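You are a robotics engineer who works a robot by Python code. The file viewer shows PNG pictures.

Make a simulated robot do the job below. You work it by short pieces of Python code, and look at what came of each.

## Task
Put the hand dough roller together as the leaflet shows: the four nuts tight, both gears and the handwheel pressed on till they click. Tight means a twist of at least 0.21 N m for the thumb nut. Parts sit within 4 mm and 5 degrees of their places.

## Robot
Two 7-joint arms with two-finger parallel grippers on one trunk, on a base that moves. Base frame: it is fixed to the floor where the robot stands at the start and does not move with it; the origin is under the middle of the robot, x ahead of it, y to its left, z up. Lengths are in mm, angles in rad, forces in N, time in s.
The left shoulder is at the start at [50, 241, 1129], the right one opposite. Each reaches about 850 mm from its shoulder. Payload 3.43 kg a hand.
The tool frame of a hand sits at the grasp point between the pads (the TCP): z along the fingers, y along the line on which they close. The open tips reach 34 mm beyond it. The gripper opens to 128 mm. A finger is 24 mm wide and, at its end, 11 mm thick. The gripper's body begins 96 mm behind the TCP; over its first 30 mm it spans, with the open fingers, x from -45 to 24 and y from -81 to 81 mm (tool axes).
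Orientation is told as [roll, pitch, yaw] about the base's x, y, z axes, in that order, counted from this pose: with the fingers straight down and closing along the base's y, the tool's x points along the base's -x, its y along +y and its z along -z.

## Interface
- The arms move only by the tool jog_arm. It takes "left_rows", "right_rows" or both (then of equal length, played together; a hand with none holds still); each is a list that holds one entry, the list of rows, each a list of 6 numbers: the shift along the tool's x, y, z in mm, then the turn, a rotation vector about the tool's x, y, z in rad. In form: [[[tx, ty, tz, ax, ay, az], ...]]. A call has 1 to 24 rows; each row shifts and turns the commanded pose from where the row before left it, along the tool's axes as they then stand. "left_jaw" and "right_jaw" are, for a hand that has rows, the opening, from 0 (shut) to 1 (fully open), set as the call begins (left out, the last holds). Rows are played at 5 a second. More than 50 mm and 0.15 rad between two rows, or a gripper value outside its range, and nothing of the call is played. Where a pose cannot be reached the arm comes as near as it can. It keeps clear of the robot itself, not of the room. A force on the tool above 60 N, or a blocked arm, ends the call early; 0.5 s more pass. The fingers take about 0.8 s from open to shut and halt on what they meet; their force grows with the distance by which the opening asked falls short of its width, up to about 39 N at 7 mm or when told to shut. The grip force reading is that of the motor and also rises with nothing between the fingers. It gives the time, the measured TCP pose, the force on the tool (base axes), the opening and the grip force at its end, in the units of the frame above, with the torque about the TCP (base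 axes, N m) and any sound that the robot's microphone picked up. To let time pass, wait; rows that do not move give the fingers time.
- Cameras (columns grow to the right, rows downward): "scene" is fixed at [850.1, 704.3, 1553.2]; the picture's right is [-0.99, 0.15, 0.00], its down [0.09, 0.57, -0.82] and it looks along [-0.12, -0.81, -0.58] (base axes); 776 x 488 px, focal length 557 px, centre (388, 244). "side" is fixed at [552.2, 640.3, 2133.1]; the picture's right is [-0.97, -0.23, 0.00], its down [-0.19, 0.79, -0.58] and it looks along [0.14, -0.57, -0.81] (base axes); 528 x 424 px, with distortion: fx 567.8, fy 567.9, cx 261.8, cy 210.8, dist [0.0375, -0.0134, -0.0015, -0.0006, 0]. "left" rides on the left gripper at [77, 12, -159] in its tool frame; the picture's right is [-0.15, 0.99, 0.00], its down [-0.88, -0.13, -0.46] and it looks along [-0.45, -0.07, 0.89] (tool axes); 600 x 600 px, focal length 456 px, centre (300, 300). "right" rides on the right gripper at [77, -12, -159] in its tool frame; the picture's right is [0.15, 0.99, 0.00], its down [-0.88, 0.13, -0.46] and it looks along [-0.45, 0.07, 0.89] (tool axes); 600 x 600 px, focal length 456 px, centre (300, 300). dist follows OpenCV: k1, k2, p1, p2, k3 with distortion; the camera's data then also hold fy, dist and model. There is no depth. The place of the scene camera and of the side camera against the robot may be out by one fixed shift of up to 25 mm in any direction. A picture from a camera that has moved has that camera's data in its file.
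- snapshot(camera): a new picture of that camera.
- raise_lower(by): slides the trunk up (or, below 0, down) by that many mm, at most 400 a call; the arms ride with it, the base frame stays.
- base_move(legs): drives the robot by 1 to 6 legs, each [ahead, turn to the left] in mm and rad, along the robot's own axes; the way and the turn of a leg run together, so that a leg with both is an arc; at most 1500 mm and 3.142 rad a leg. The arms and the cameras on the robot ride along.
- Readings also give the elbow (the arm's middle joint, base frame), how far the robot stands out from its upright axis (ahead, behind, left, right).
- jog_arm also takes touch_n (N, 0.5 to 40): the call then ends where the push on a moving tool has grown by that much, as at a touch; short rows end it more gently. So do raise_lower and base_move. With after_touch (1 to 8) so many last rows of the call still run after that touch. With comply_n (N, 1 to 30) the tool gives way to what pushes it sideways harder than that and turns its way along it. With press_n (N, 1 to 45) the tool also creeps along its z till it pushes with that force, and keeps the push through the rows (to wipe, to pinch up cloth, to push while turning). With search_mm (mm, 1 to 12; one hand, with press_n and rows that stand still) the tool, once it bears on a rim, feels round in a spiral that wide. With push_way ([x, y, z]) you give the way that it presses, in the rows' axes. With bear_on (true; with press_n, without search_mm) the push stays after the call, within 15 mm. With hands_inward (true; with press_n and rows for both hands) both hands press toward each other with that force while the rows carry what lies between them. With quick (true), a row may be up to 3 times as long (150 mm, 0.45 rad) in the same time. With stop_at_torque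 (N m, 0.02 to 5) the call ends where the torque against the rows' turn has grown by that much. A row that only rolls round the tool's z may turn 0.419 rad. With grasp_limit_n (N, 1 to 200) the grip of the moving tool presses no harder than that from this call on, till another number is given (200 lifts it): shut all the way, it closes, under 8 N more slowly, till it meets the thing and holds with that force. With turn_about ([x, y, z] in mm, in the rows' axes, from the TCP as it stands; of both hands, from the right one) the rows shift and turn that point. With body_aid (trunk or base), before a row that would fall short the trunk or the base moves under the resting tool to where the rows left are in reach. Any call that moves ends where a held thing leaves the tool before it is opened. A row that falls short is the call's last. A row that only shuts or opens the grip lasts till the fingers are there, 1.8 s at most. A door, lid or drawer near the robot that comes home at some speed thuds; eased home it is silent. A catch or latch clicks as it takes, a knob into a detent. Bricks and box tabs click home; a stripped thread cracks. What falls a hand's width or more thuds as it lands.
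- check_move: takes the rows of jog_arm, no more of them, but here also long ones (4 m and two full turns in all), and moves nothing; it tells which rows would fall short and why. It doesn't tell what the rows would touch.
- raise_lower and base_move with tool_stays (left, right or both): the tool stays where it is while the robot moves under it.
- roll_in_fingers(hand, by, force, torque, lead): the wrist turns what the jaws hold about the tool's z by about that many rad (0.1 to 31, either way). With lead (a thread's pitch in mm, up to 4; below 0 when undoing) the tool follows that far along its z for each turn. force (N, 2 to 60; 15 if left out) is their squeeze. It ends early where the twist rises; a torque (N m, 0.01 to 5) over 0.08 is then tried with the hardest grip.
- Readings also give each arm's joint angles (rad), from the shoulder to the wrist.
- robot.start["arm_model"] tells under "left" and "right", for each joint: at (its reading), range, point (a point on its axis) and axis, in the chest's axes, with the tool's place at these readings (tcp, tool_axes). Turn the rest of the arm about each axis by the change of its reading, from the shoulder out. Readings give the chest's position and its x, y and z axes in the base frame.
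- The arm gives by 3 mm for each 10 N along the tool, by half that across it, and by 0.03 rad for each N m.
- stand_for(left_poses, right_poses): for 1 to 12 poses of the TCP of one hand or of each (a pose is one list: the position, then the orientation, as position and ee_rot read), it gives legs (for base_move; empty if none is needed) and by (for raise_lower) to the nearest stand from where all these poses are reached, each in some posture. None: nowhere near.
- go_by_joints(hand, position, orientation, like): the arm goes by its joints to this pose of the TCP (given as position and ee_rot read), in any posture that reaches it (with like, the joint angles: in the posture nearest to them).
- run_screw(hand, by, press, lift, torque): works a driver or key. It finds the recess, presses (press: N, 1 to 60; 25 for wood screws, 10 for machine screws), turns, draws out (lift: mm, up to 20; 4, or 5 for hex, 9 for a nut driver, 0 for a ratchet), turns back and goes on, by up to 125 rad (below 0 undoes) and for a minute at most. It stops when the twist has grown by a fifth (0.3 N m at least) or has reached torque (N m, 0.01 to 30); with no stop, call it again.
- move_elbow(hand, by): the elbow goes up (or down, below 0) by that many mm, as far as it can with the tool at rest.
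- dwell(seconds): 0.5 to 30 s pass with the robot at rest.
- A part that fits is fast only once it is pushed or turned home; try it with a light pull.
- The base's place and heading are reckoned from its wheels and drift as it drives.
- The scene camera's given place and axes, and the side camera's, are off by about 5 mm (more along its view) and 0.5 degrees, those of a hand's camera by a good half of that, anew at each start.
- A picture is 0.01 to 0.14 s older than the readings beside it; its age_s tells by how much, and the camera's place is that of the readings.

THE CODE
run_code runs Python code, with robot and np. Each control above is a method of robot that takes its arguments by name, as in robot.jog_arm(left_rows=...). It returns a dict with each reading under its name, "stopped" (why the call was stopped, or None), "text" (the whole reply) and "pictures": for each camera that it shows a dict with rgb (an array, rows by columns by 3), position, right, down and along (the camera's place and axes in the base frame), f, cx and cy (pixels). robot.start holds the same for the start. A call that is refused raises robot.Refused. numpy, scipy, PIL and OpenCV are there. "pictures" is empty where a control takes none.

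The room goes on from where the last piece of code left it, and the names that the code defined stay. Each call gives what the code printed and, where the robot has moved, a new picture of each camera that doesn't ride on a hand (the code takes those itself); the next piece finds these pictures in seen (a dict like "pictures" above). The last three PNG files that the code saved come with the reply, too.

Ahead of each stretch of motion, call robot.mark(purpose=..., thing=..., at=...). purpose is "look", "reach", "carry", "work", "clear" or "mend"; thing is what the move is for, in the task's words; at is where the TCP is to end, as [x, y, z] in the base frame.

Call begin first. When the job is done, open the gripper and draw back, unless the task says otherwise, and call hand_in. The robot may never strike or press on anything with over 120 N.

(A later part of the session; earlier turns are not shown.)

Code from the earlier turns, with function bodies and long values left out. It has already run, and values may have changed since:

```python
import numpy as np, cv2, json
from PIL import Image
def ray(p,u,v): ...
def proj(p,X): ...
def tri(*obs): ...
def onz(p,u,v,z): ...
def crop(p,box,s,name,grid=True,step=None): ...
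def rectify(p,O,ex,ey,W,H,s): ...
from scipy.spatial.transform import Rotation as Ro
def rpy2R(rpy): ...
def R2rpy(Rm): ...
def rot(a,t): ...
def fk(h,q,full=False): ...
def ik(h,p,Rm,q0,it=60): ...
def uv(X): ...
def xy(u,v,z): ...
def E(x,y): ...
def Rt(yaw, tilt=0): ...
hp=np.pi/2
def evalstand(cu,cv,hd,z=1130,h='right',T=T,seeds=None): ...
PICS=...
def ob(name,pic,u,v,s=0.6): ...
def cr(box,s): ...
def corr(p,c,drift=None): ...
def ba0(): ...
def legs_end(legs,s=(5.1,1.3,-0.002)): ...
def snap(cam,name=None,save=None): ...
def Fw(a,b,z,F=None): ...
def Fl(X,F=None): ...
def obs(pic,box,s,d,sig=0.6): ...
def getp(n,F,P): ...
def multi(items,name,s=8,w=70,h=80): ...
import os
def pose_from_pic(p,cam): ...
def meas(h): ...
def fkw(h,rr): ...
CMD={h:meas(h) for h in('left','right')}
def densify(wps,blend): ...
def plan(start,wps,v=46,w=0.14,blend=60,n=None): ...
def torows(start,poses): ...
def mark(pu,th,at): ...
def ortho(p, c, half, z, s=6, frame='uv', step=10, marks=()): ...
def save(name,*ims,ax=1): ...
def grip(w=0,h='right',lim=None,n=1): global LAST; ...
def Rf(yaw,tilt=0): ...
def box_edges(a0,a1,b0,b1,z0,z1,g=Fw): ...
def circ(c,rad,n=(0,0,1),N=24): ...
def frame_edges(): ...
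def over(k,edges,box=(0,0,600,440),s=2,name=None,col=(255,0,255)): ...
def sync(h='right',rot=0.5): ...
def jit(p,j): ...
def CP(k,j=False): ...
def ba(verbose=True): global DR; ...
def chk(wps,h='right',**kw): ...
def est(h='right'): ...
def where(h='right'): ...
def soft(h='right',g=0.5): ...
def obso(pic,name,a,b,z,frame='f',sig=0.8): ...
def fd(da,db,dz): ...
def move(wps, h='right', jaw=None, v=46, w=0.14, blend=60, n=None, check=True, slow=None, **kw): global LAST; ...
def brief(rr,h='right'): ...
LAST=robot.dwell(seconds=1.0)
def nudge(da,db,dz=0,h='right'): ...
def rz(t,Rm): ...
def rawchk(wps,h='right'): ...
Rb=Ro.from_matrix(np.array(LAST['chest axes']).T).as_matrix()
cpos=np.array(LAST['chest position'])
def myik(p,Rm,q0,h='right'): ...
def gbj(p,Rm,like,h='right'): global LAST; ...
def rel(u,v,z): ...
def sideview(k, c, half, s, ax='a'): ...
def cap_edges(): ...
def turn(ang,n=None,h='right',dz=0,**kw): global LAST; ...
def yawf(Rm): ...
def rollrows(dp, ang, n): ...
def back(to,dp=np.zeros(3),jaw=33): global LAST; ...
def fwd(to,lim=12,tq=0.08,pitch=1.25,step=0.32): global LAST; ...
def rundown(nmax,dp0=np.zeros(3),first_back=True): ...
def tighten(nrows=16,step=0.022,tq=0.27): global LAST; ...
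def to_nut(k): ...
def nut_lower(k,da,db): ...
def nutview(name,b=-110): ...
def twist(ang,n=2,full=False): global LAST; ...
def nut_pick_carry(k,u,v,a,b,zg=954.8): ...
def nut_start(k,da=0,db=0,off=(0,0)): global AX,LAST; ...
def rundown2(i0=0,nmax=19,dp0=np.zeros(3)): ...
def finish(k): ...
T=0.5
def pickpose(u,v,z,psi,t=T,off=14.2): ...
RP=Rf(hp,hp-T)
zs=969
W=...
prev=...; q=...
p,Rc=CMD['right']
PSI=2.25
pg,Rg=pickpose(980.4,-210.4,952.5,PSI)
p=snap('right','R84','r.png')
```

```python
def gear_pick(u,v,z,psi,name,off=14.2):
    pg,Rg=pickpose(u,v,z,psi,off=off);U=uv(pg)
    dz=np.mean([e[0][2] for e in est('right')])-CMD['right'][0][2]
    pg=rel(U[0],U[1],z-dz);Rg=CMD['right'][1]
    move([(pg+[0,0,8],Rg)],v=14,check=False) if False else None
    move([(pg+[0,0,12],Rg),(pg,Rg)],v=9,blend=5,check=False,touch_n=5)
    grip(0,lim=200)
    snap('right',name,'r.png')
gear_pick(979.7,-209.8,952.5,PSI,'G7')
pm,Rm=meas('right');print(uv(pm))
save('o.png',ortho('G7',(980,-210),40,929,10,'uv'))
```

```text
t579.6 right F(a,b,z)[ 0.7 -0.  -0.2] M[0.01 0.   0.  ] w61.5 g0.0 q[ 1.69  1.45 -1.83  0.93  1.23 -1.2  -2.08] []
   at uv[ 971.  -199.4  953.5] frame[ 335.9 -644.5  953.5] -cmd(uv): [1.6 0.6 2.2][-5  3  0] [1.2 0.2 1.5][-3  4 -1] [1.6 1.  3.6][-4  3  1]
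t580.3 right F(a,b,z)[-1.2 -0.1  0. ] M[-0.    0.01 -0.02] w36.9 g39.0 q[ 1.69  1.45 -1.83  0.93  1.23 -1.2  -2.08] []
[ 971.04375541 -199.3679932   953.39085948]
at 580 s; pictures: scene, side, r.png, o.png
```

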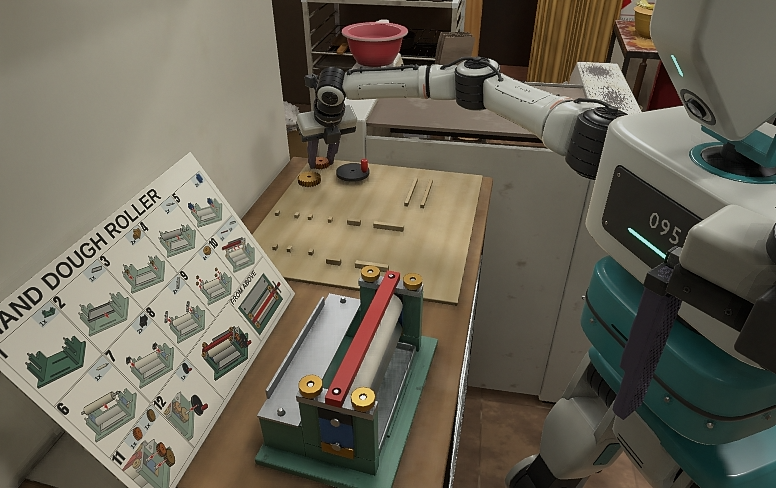

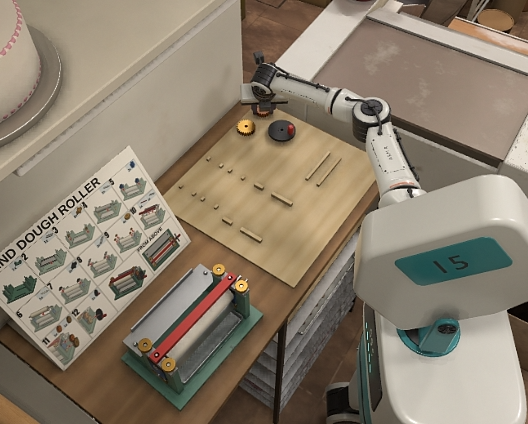

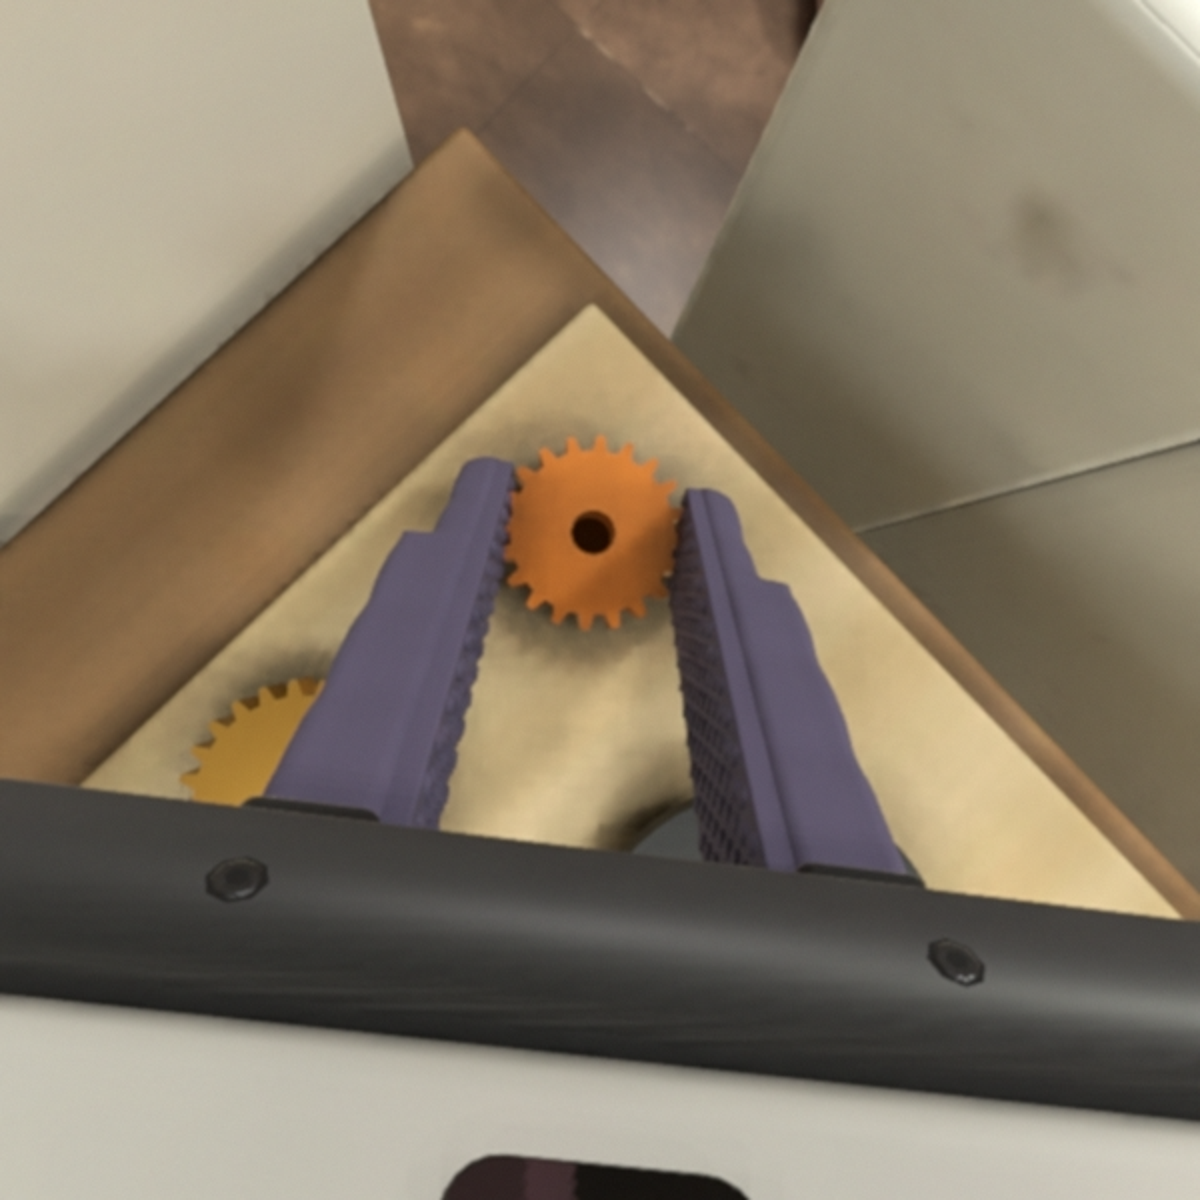

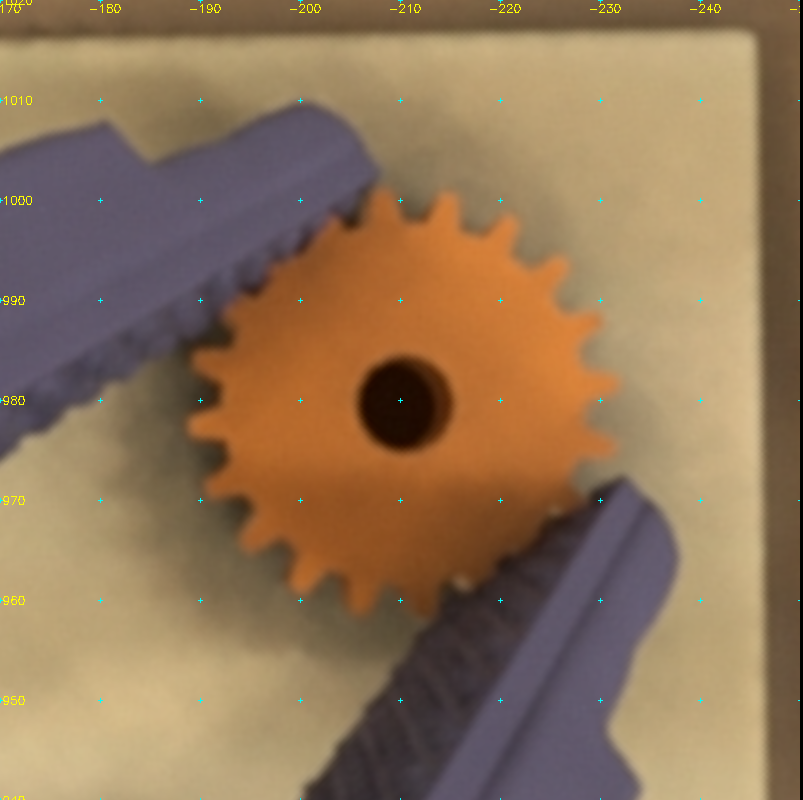

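```python
def inhand(name,u,v,z):
    pm,Rm=pose_from_pic(PICS[name],'right');return Rm.T@(xy(u,v,z)-pm),Rm.T@np.array([0,0,-1.])
GC,GD=inhand('G7',979.6,-210.6,929);print(GC.round(1),GD.round(3),np.arctan2(-GD[0],GD[2]))
B_=fd(0,1,0)
def alignR(Rr,d,to):
    x=Rr@d;ax=np.cross(x,to);return Ro.from_rotvec(ax/np.linalg.norm(ax)*np.arcsin(np.linalg.norm(ax))).as_matrix()@Rr
RP=alignR(Rf(hp,hp-T),GD,B_)
def gearpose(a,b,z,R_=None):
    R_=RP if R_ is None else R_
    return Fw(a,b,z)-R_@GC,R_
p,Rg=CMD['right']
mark('carry','orange gear',gearpose(0,-157,1015)[0])
W=[(p+[0,0,70],Rg),(xy(840,-10,1050),Rt(1.85,0.2)),(gearpose(6,-262,1022)[0],Rf(hp,0.92)),gearpose(0,-215,1015),gearpose(0,-171,1015)]
move(W,blend=[35,90,40,20],v=40,w=0.13,slow=(12,6))
p=snap('right','R85','r.png');snap('side','N5');crop(CP('N5'),(190,210,330,330),7,'n.png')
```

```text
[ 0.6  0.3 28.2] [-0.483 -0.005  0.876] 0.5038450610797404
t585.0 right F(a,b,z)[ 0.4  0.4 -0.6] M[ 0.    0.01 -0.03] w36.9 g38.9 q[ 2.02  1.98 -2.08  2.34  2.09 -0.76 -0.84] []
   at uv[ 657.7  265.5 1030.6] frame[   0.5 -195.2 1030.6] -cmd(uv): [0.1 0.2 1.5][0 2 5] [-1.5 -1.8  1.4][0 0 6] [-0.1 -0.8  1.1][-1  2  6]
at 585 s; pictures: scene, side, r.png, n.png
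```

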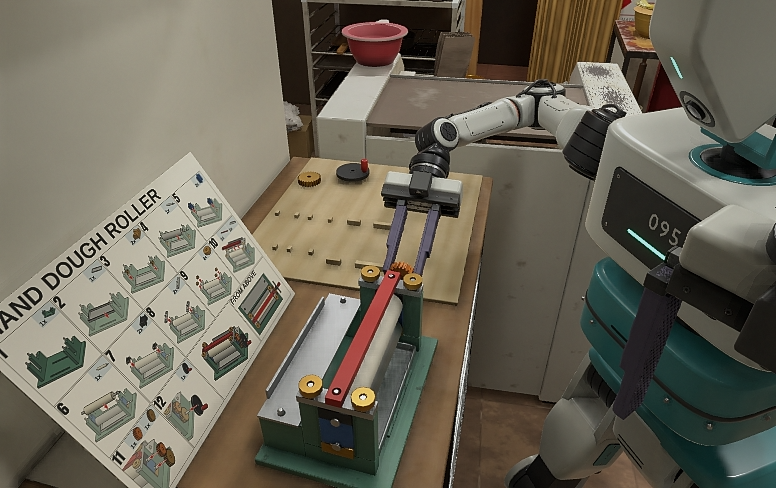

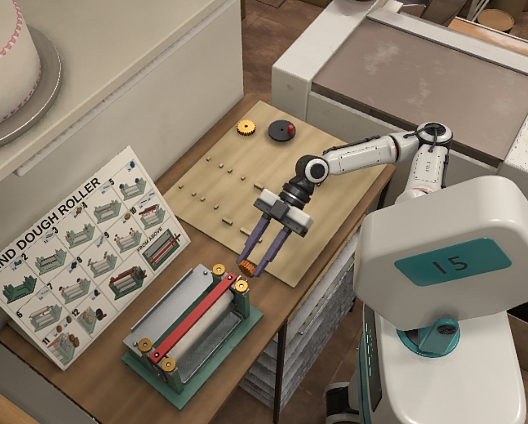

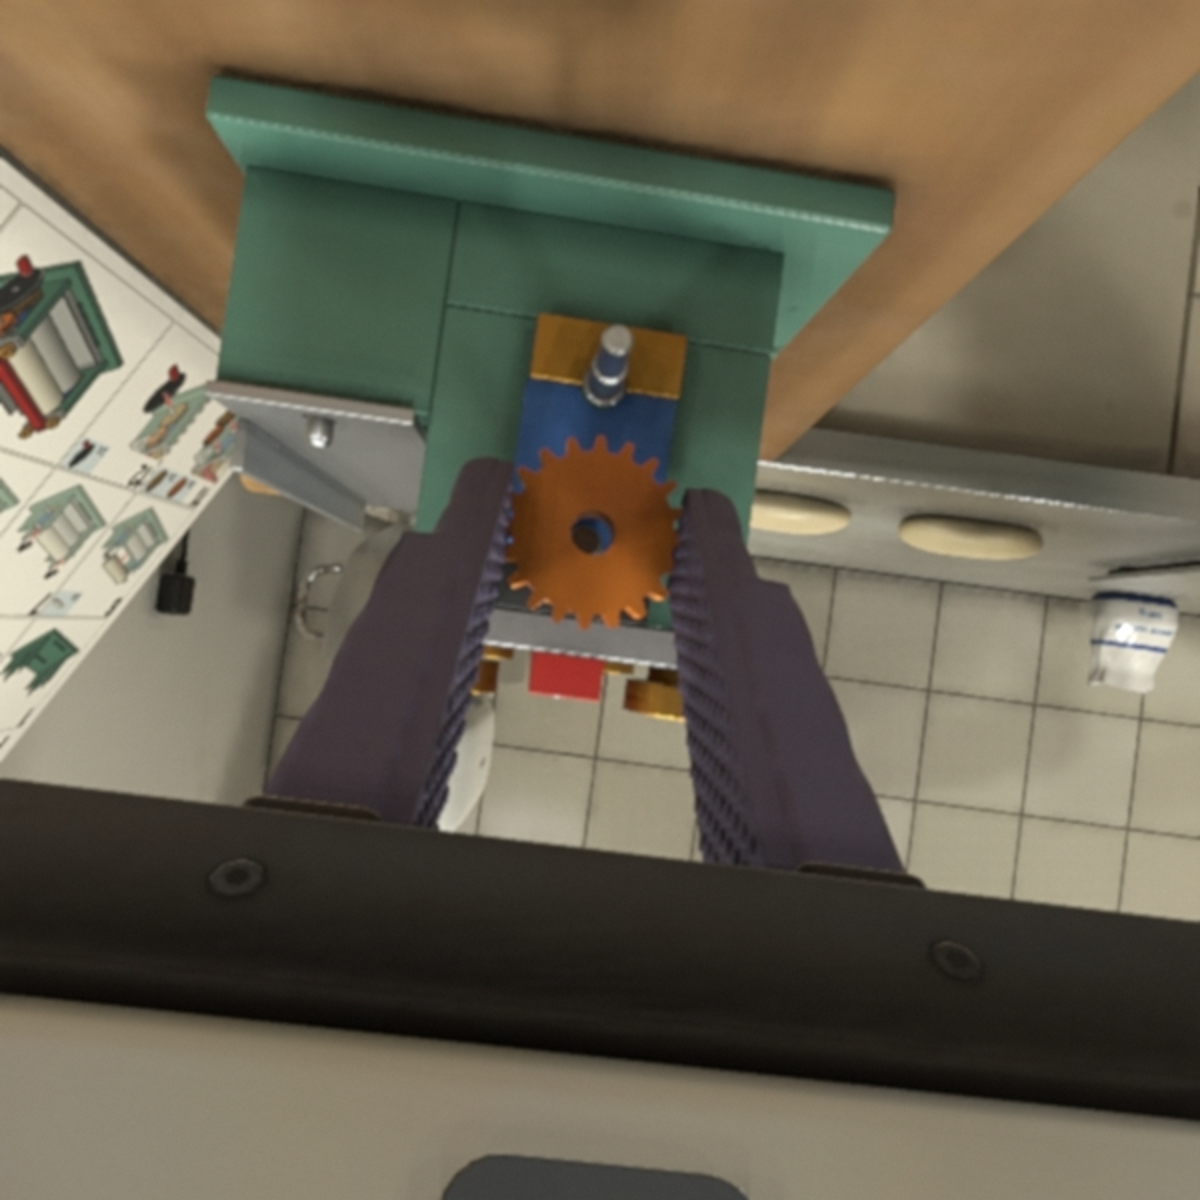

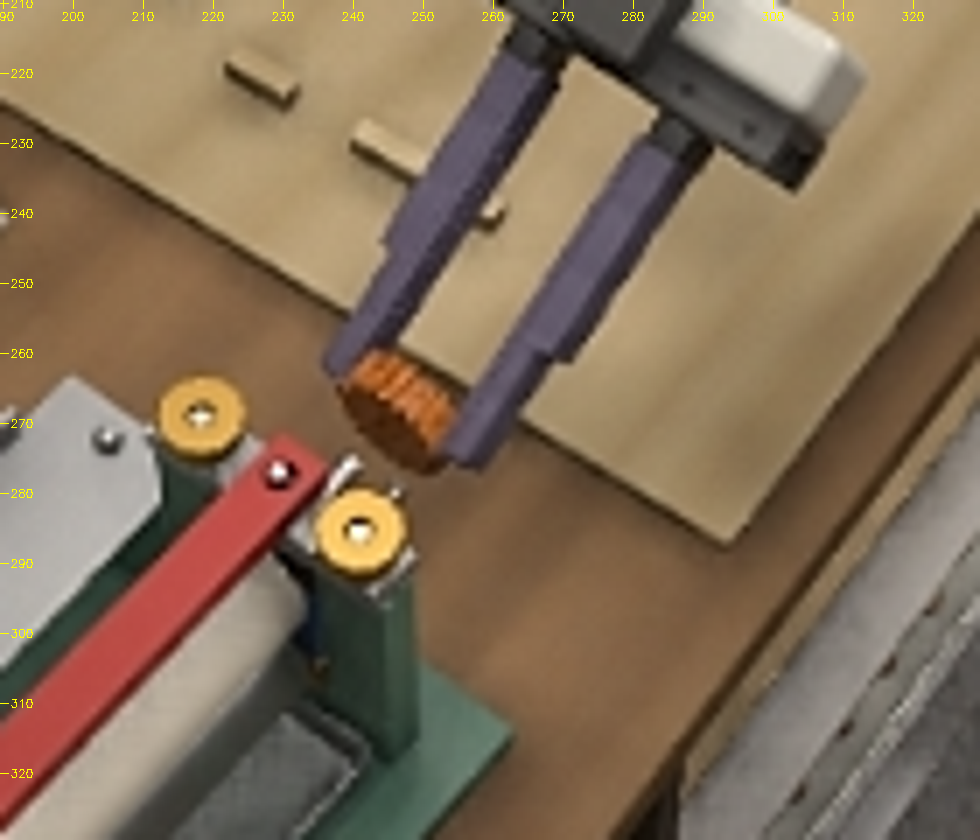

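```python
def endview(k,b,c,half,s=10,step=5,marks=()):
    # seen from the right end (looking along +b): right = -a, up = z
    p=CP(k);ha,hz=half
    aa,zz=np.meshgrid(c[0]+ha-(np.arange(int(2*ha*s))+0.5)/s,c[1]+hz-(np.arange(int(2*hz*s))+0.5)/s)
    X=Fw(0,b,0)+aa[...,None]*fd(1,0,0)+zz[...,None]*np.array([0,0,1.])
    q=proj(p,X.reshape(-1,3)).reshape(aa.shape+(2,)).astype(np.float32)
    im=cv2.remap(p['rgb'],q[...,0],q[...,1],cv2.INTER_CUBIC)
    im=np.clip(255*(im/255.)**0.7,0,255).astype(np.uint8)
    px=lambda a,z:(int(round((c[0]+ha-a)*s-0.5)),int(round((c[1]+hz-z)*s-0.5)))
    for z in range(int(np.ceil((c[1]-hz)/step))*step,int(c[1]+hz)+1,step):
        cv2.putText(im,str(z),(2,px(0,z)[1]+4),0,0.38,(255,255,0),1)
        for a in range(int(np.ceil((c[0]-ha)/step))*step,int(c[0]+ha)+1,step): cv2.drawMarker(im,px(a,z),(0,255,255),cv2.MARKER_CROSS,4,1)
    for a in range(int(np.ceil((c[0]-ha)/step))*step,int(c[0]+ha)+1,step): cv2.putText(im,str(a),(px(a,0)[0]-8,12),0,0.38,(255,255,0),1)
    for m in marks: cv2.circle(im,px(m[0],m[1]),int(round(m[2]*s)),(255,0,255),1,cv2.LINE_AA)
    return im
pm,Rm=meas('right');g=Fl(pm+Rm@GC);print('gear outer face centre',g.round(1),'axis',Fl(Rm@GD+Fw(0,0,0)).round(3),'cam',Fl(CP('R85')['position']).round(1))
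save('o.png',endview('R85',g[1],(0,995),(24,45),marks=[(g[0],g[2],4.6)]),endview('R85',-144,(0,995),(24,45),marks=[(0,1015,4),(0,969,4)]),endview('R85',-165,(0,995),(24,45),marks=[(0,969,3.5)]),endview('R85',-123,(0,995),(24,45),marks=[(0,969,5)]),ax=1)
```

```text
gear outer face centre [  -0.  -170.8 1016.4] axis [-0.005  1.    -0.001] cam [  10.2 -371.4 1037.6]
at 585 s; pictures: o.png
```

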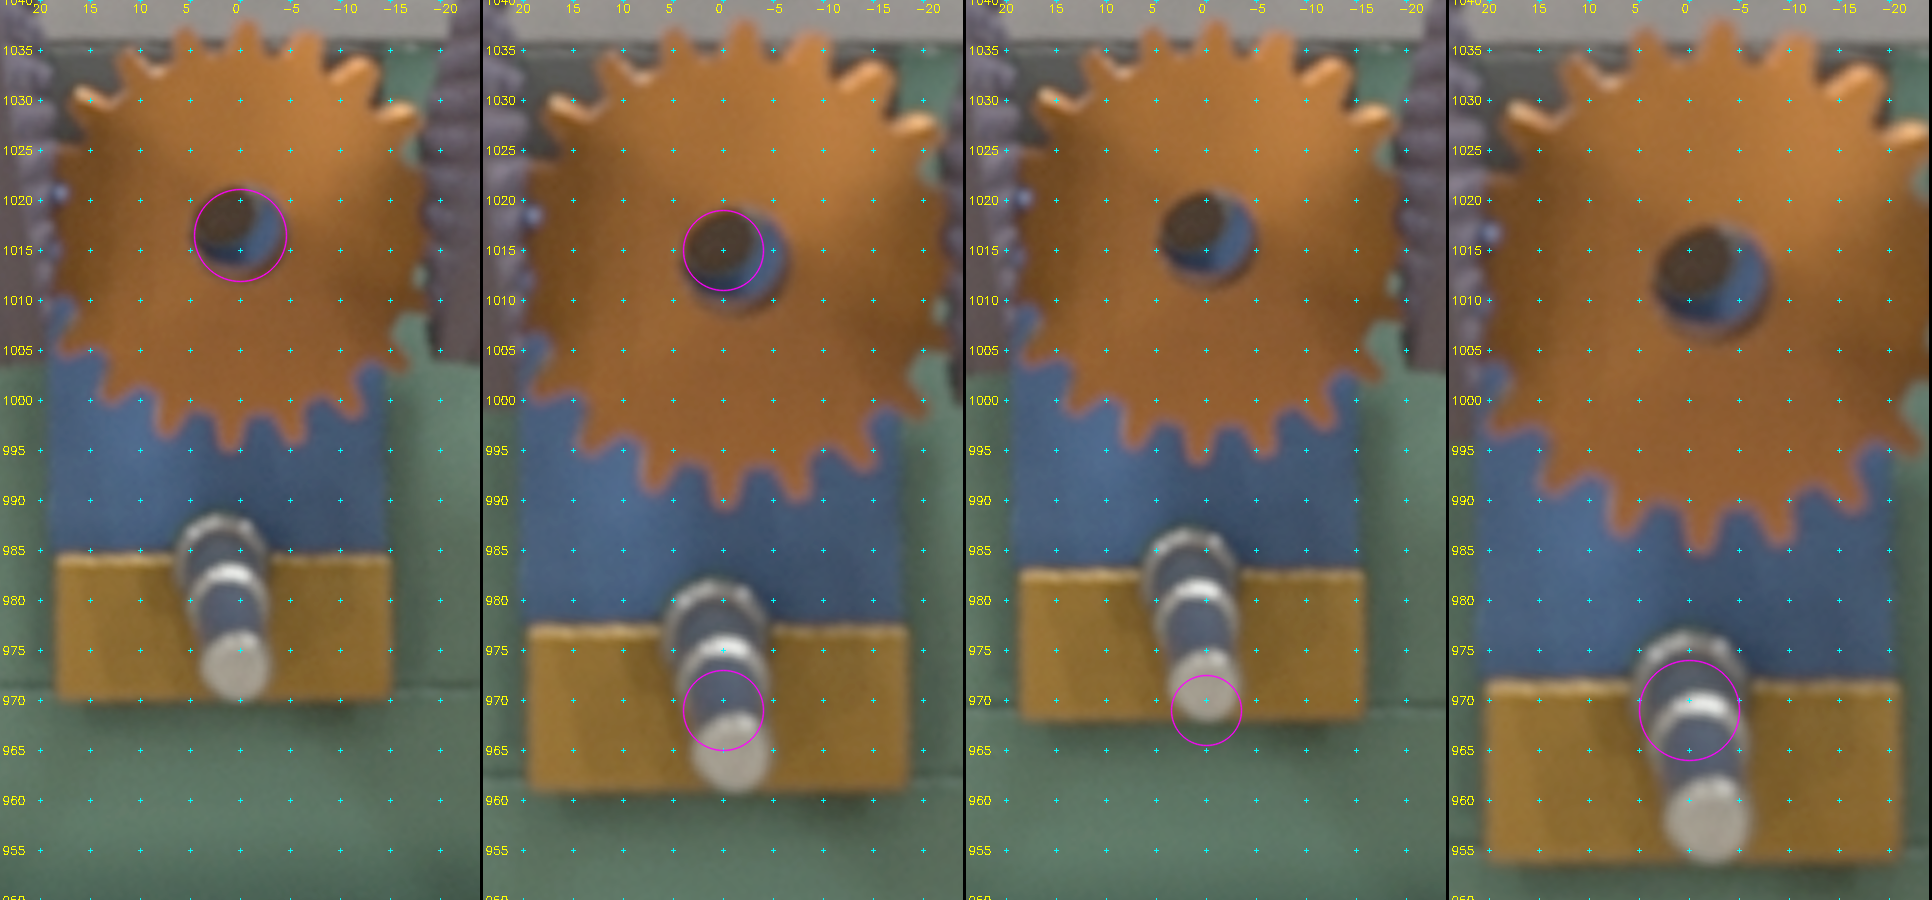

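```python
mark('work','orange gear: press on',CMD['right'][0]+fd(0,33,0))
p1,Rn=nudge(0.3,4,0.4);p2=p1+fd(0,31,0)
move([(p1,Rn),(p2,Rn)],v=3.5,blend=1,check=False,touch_n=6)
def gearat():
    es=est('right');g=np.mean([Fl(e[0]+e[1]@GC) for e in es],0);print('outer face centre',g.round(1),[l for l in LAST['text'].split('\n') if 'sound' in l or 'hear' in l or 'click' in l]);return g
gearat()
p=snap('right','R86','r.png');snap('side','N6');crop(CP('N6'),(190,230,300,330),8,'n.png')
```

```text
t587.7 right F(a,b,z)[ 0.3 -1.8  0.4] M[-0.04  0.01 -0.01] w36.9 g39.2 q[ 1.99  1.83 -2.1   2.35  2.03 -0.62 -0.72] []
   at uv[ 659.4  299.8 1029.8] frame[   0.6 -160.9 1029.8] -cmd(uv): [-0.1 -0.5  0.3][-2  0  5] [ 0.6 -2.2  0.7][0 0 5] [ 0.1 -1.2  0.4][-1  2  6]
outer face centre [   0.5 -137.3 1015.8] []
at 588 s; pictures: scene, side, r.png, n.png
```

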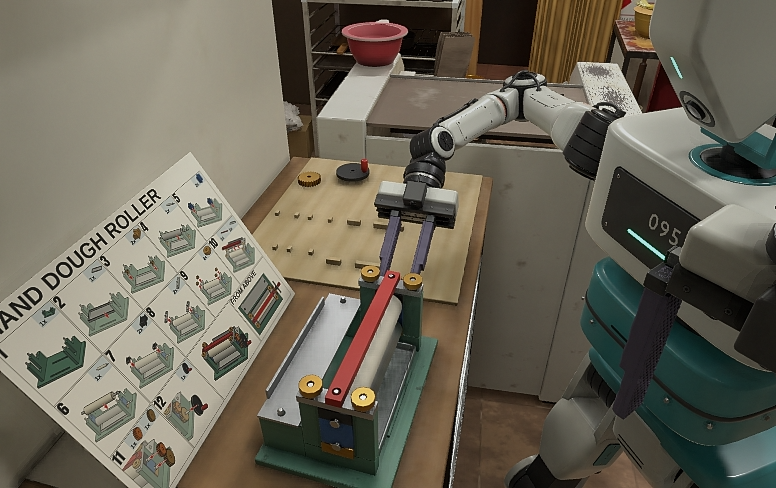

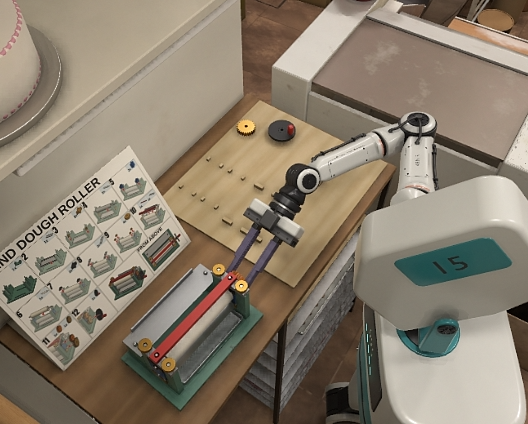

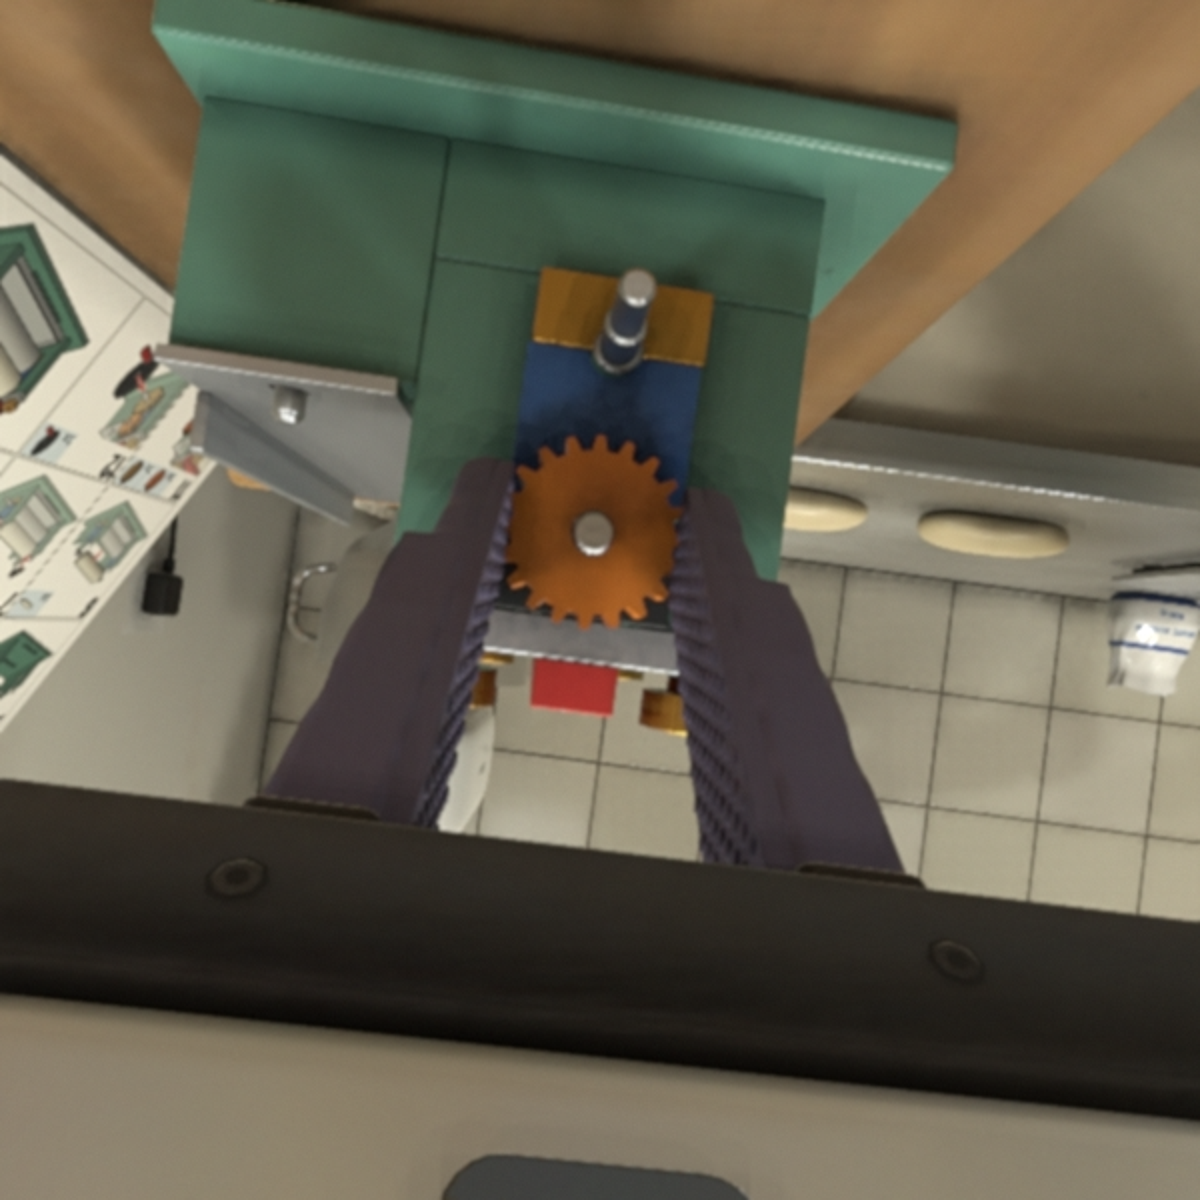

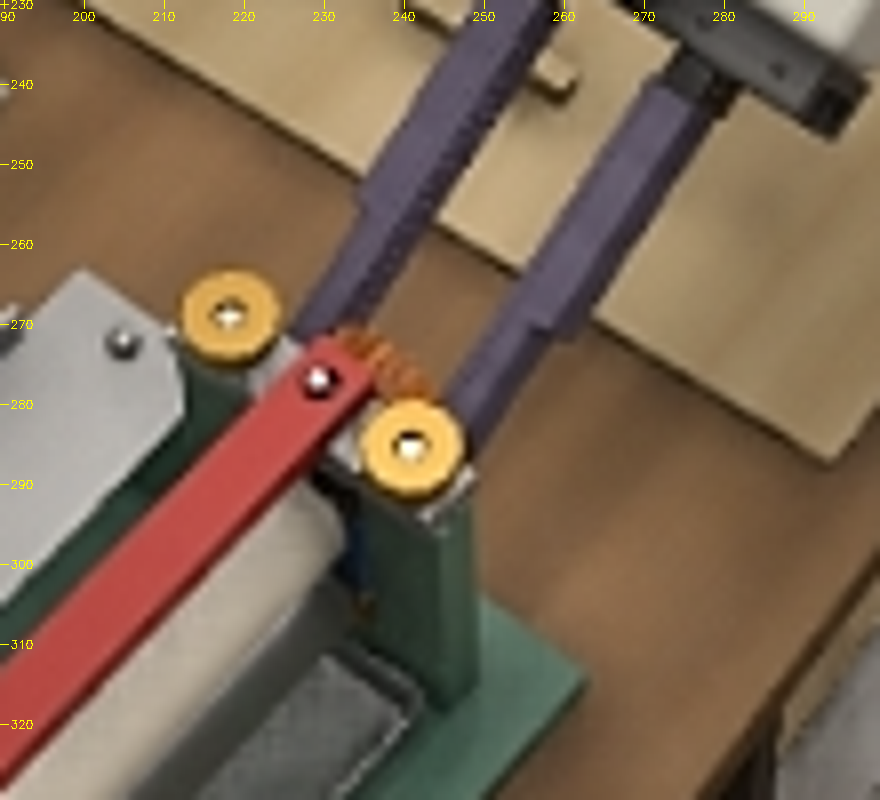

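```python
snap('scene','S17')
def push(db,n,**kw):
    global LAST
    p,Rc=CMD['right'];poses=[(p+fd(0,db*(i+1)/n,0),Rc) for i in range(n)]
    LAST=robot.jog_arm(right_rows=[torows(CMD['right'],poses)+([[0]*6]*2 if not kw else [])],**kw);brief(LAST)
    if LAST['stopped']:
        b=np.mean([Fl(e[0])[1] for e in est('right')]);CMD['right']=(p+fd(0,b-Fl(p)[1],0),Rc)
    else: CMD['right']=poses[-1]
    return gearat()
push(7,7,touch_n=22)
print(LAST['text'])
p=snap('right','R87','r.png');snap('scene','S18')
crop(CP('S17'),(280,380,400,470),7,'a.png');crop(CP('S18'),(280,380,400,470),7,'b.png')
save('s.png',np.array(Image.open('a.png').convert('RGB')),np.array(Image.open('b.png').convert('RGB')),ax=1);os.remove('a.png');os.remove('b.png')
```

```text
t589.3 right F(a,b,z)[ -2.1 -12.9   0.7] M[-0.08 -0.   -0.02] w36.9 g39.0 q[ 1.99  1.81 -2.1   2.35  2.01 -0.61 -0.7 ] ['heard: snap']
outer face centre [  -0.  -134.8 1016.5] ['heard: snap']
clock: 589.3
left_position: [582.0, 518.3, 1249.4]
left_ee_rot: [0.004, -0.004, 0.511]
left_contact_force: [0.3, 0.7, 1.5]
left_moment: [0.0, -0.02, -0.02]
left_width: 127.9
left_grip_force: 0.1
left_joint angles: [2.587, 0.895, -1.873, 1.745, 2.281, -1.958, 1.196]
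left_elbow: [364.3, 683.4, 1360.3]
right_position: [724.7, 34.7, 1031.0]
right_ee_rot: [0.0, -1.063, 1.152]
right_contact_force: [-7.3, -10.8, 0.7]
right_moment: [-0.07, 0.03, -0.02]
right_width: 36.9
right_grip_force: 39.0
right_joint angles: [1.99, 1.813, -2.1, 2.351, 2.014, -0.611, -0.7]
right_elbow: [412.2, -350.6, 1153.2]
right joints allow a turn about the tool's z of: [3.84, -2.443]
trunk travel left (down, up): [-360.0, 41.0]
robot x, y, heading: [297.2, 184.9, 0.208]
stands out: [430.0, 280.0, 539.0, 613.0]
chest position: [297.3, 184.5, 1186.1]
chest axes: [[0.9784, 0.2065, 0.0013], [-0.2065, 0.9784, 0.0013], [-0.001, -0.0015, 1.0]]
heard: snap
at 589 s; pictures: scene, side, r.png, s.png
```

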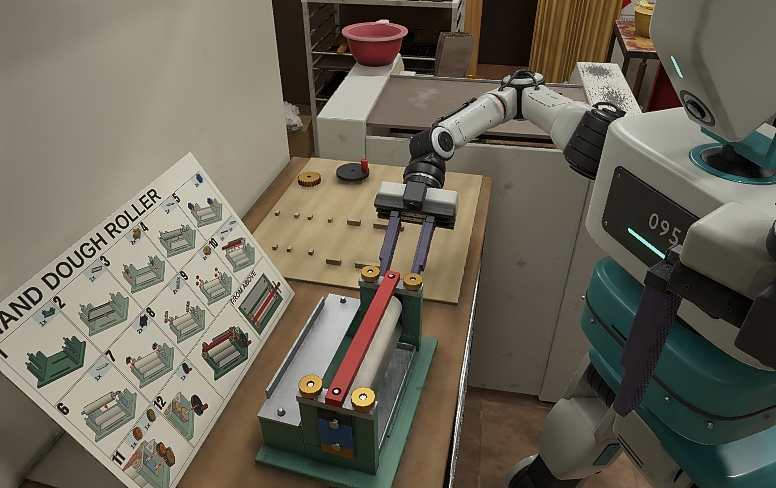

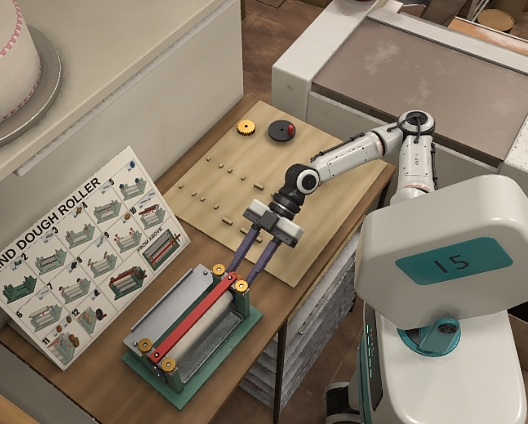

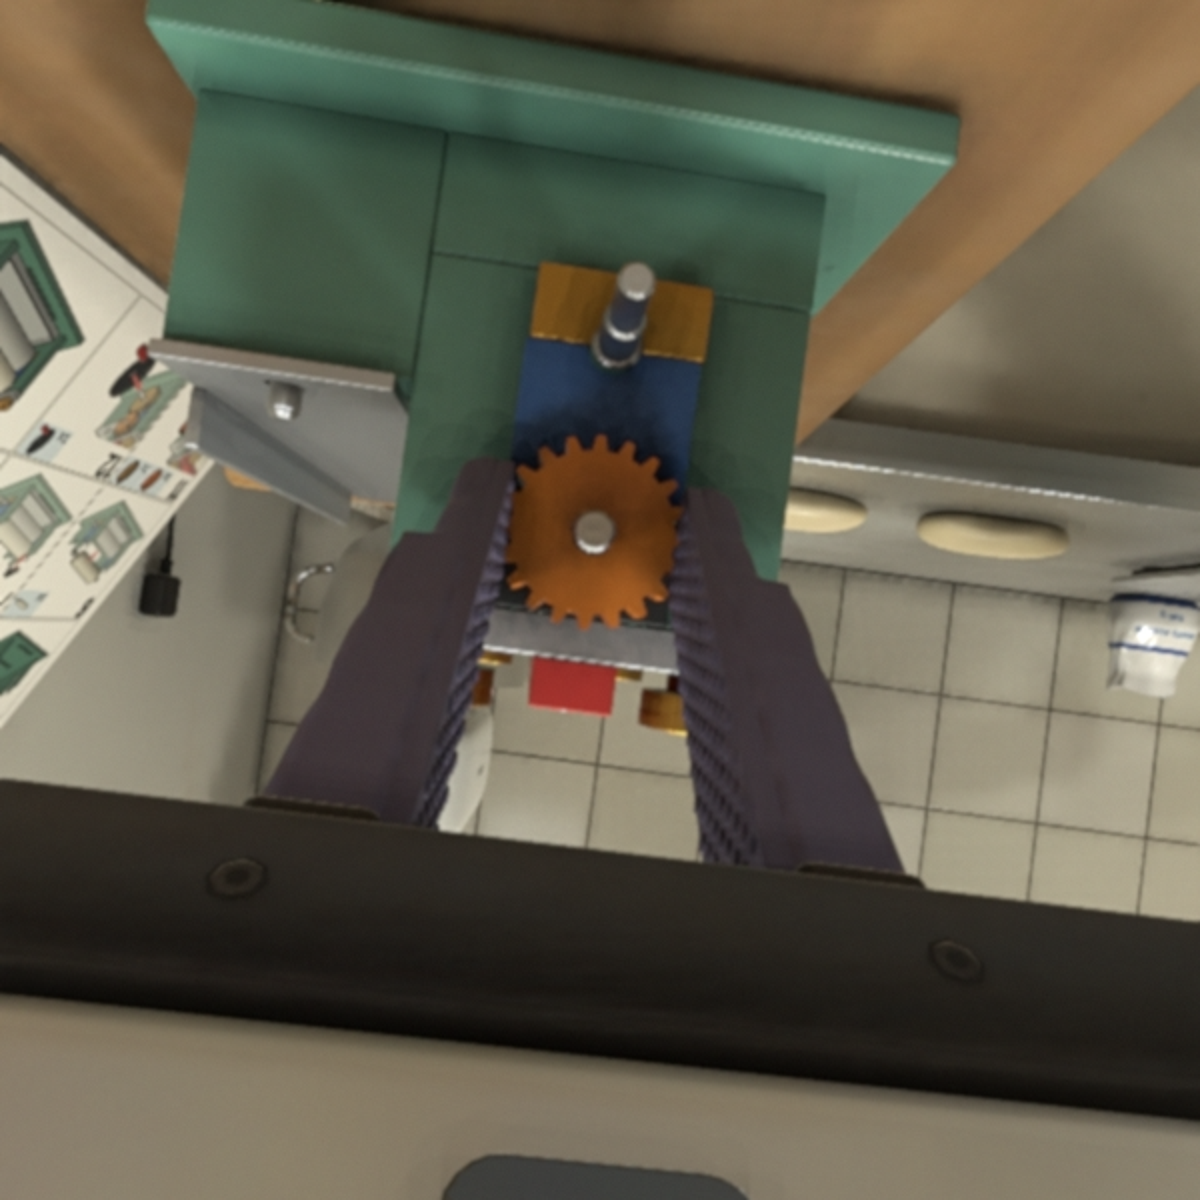

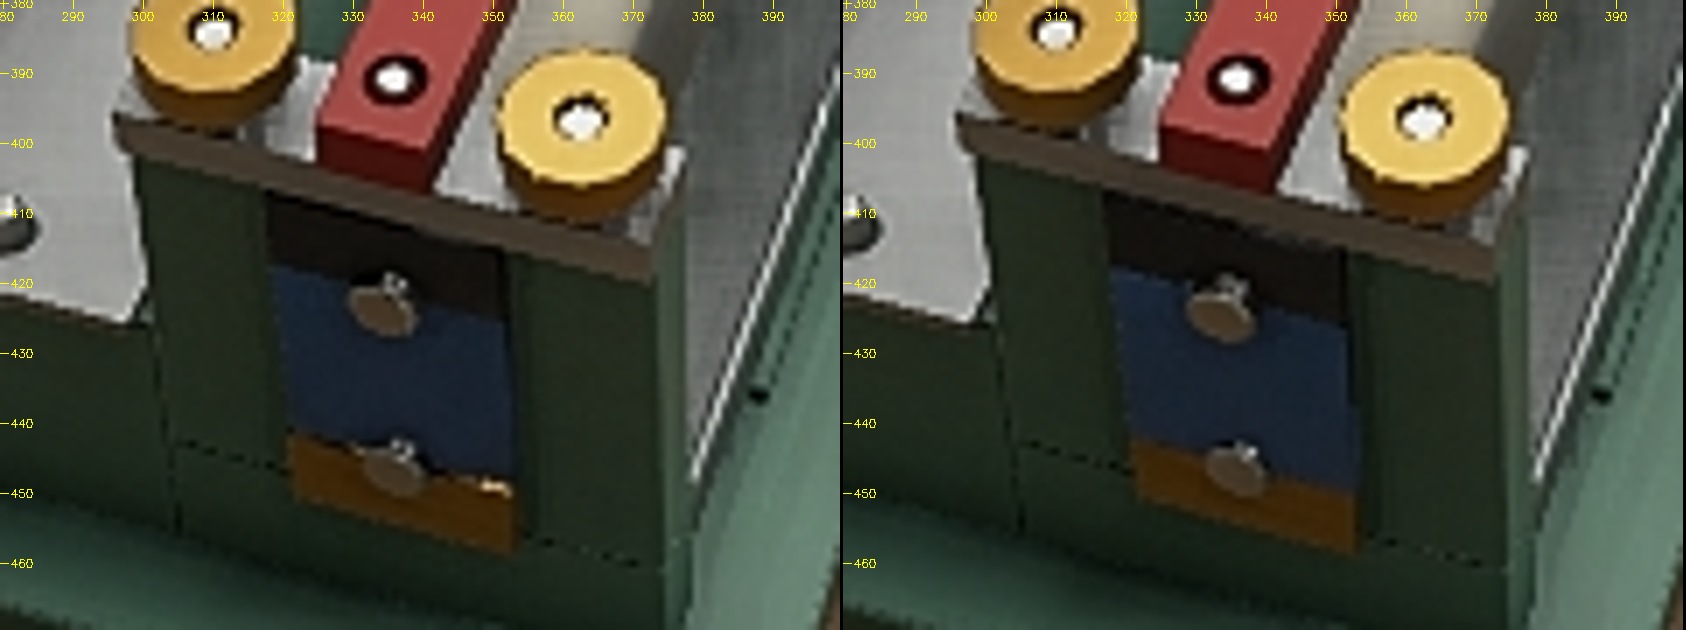

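```python
mark('work','orange gear: light pull',CMD['right'][0]+fd(0,-9,0))
push(-4.2,2)
g1=push(-8,5,touch_n=4.5)
snap('scene','S19');p=snap('right','R88','r.png')
ims=[]
for k in ['S16','S18','S19']:
    crop(CP(k),(300,385,380,465),7,'a.png');ims.append(np.array(Image.open('a.png').convert('RGB')));os.remove('a.png')
save('s.png',*ims,ax=1)
```

```text
t590.1 right F(a,b,z)[-0.3 -4.9  0. ] M[-0.09  0.01 -0.01] w36.9 g39.6 q[ 1.99  1.82 -2.1   2.35  2.02 -0.61 -0.7 ] []
outer face centre [  -0.5 -134.7 1016.4] []
t591.5 right F(a,b,z)[-0.3  0.9 -2.6] M[-0.08 -0.02 -0.01] w36.9 g39.1 q[ 2.04  1.85 -2.14  2.35  2.02 -0.65 -0.72] []
outer face centre [   0.3 -140.  1016.7] []
at 592 s; pictures: scene, side, r.png, s.png
```

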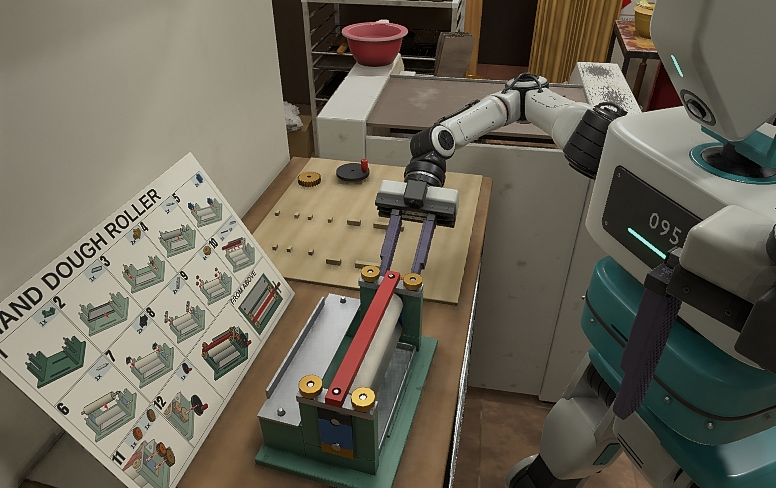

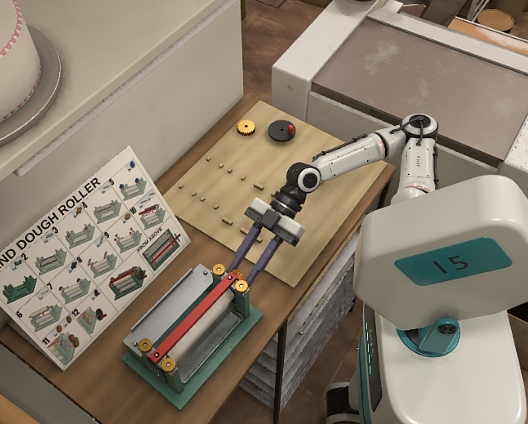

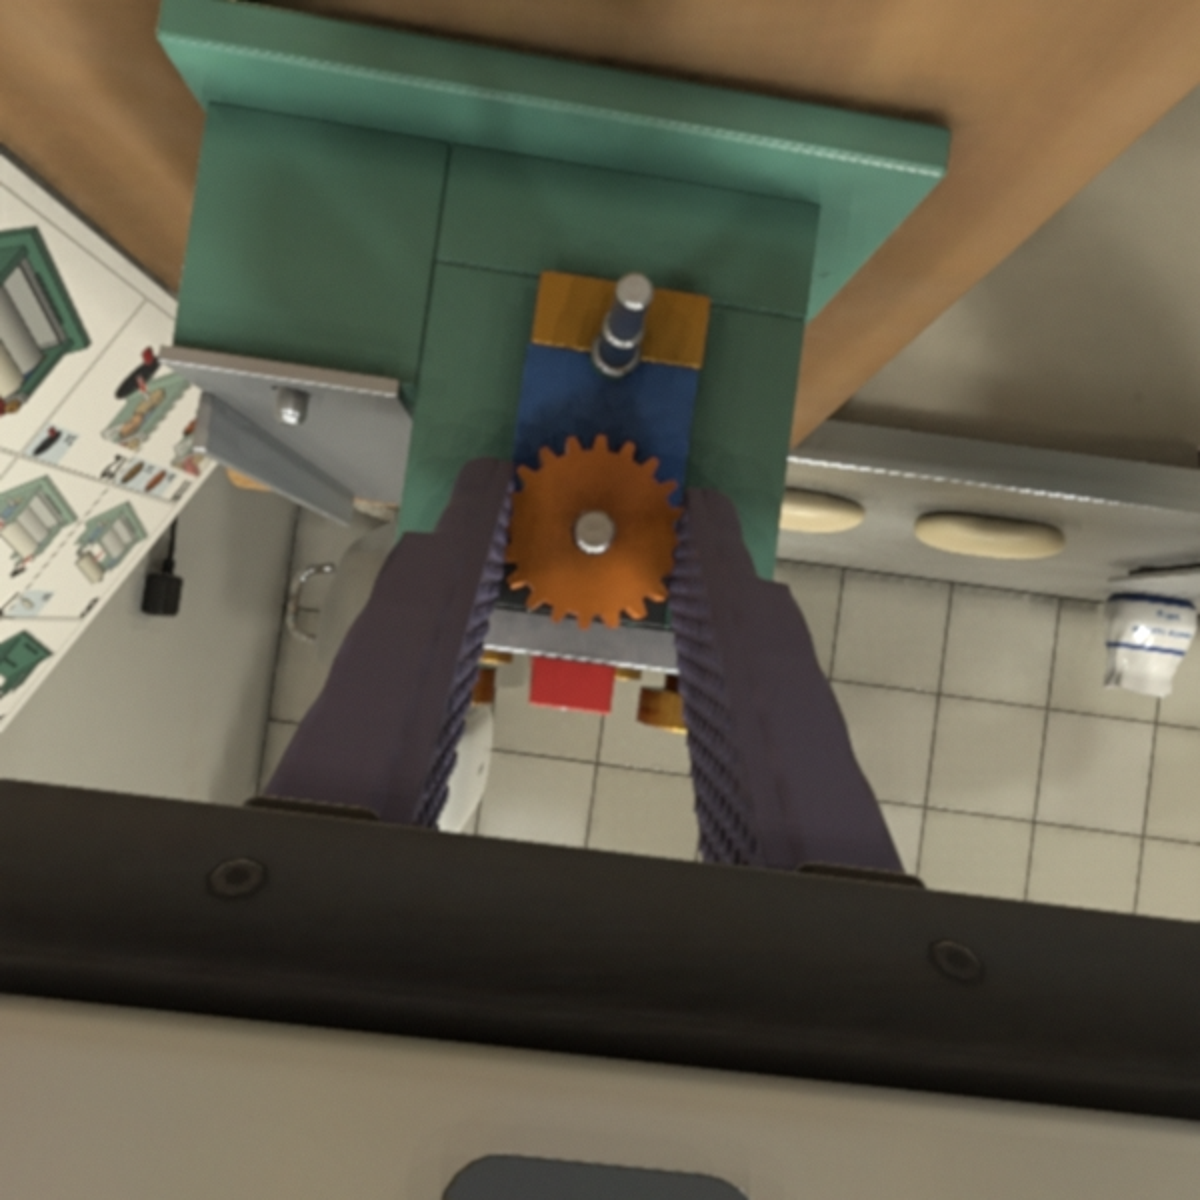

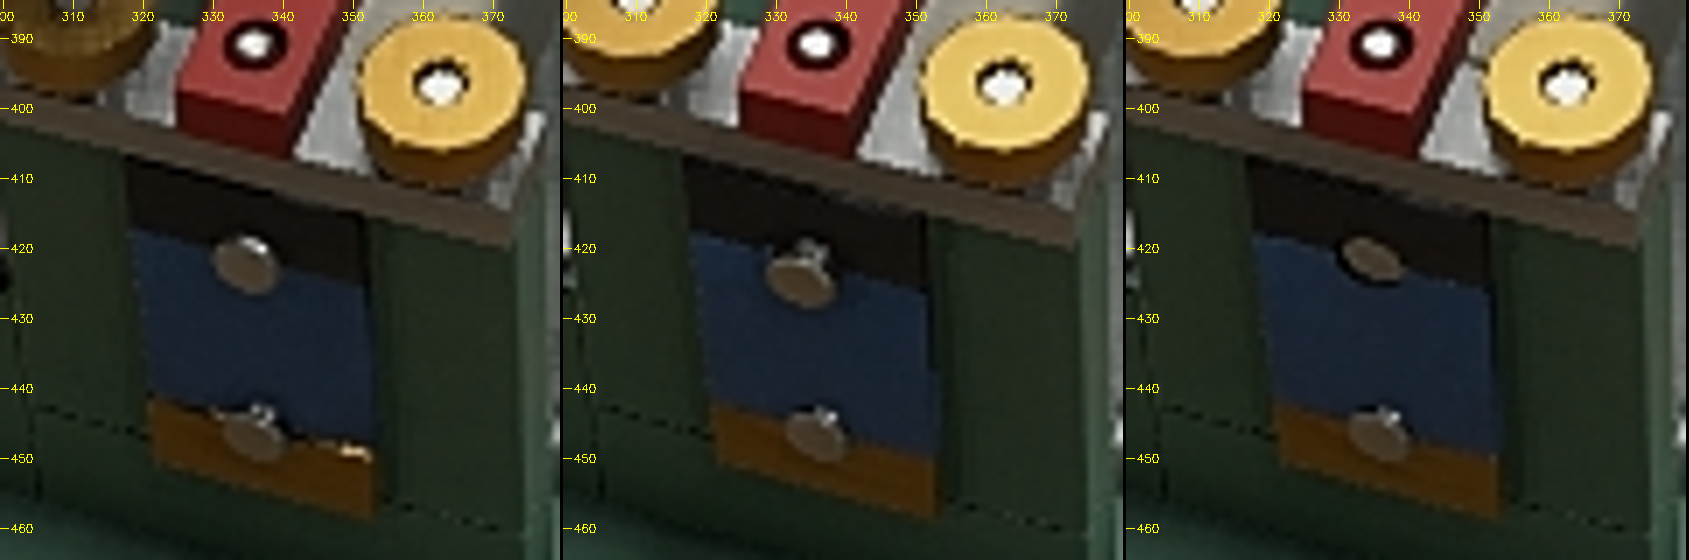

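```python
mark('work','orange gear: centre the roller',CMD['right'][0]+fd(0,2.6,0))
push(2.8,2)
snap('scene','S20')
ims=[]
for k in ['S16','S19','S20']:
    crop(CP(k),(310,400,365,460),10,'a.png');ims.append(np.array(Image.open('a.png').convert('RGB')));os.remove('a.png')
save('s.png',*ims,ax=1)
```

```text
t592.4 right F(a,b,z)[ 0.2 -0.6  0.4] M[-0.02  0.02 -0.01] w36.9 g38.8 q[ 2.04  1.84 -2.14  2.35  2.01 -0.64 -0.72] []
outer face centre [  -0.1 -138.4 1016.5] []
at 592 s; pictures: scene, side, s.png
```

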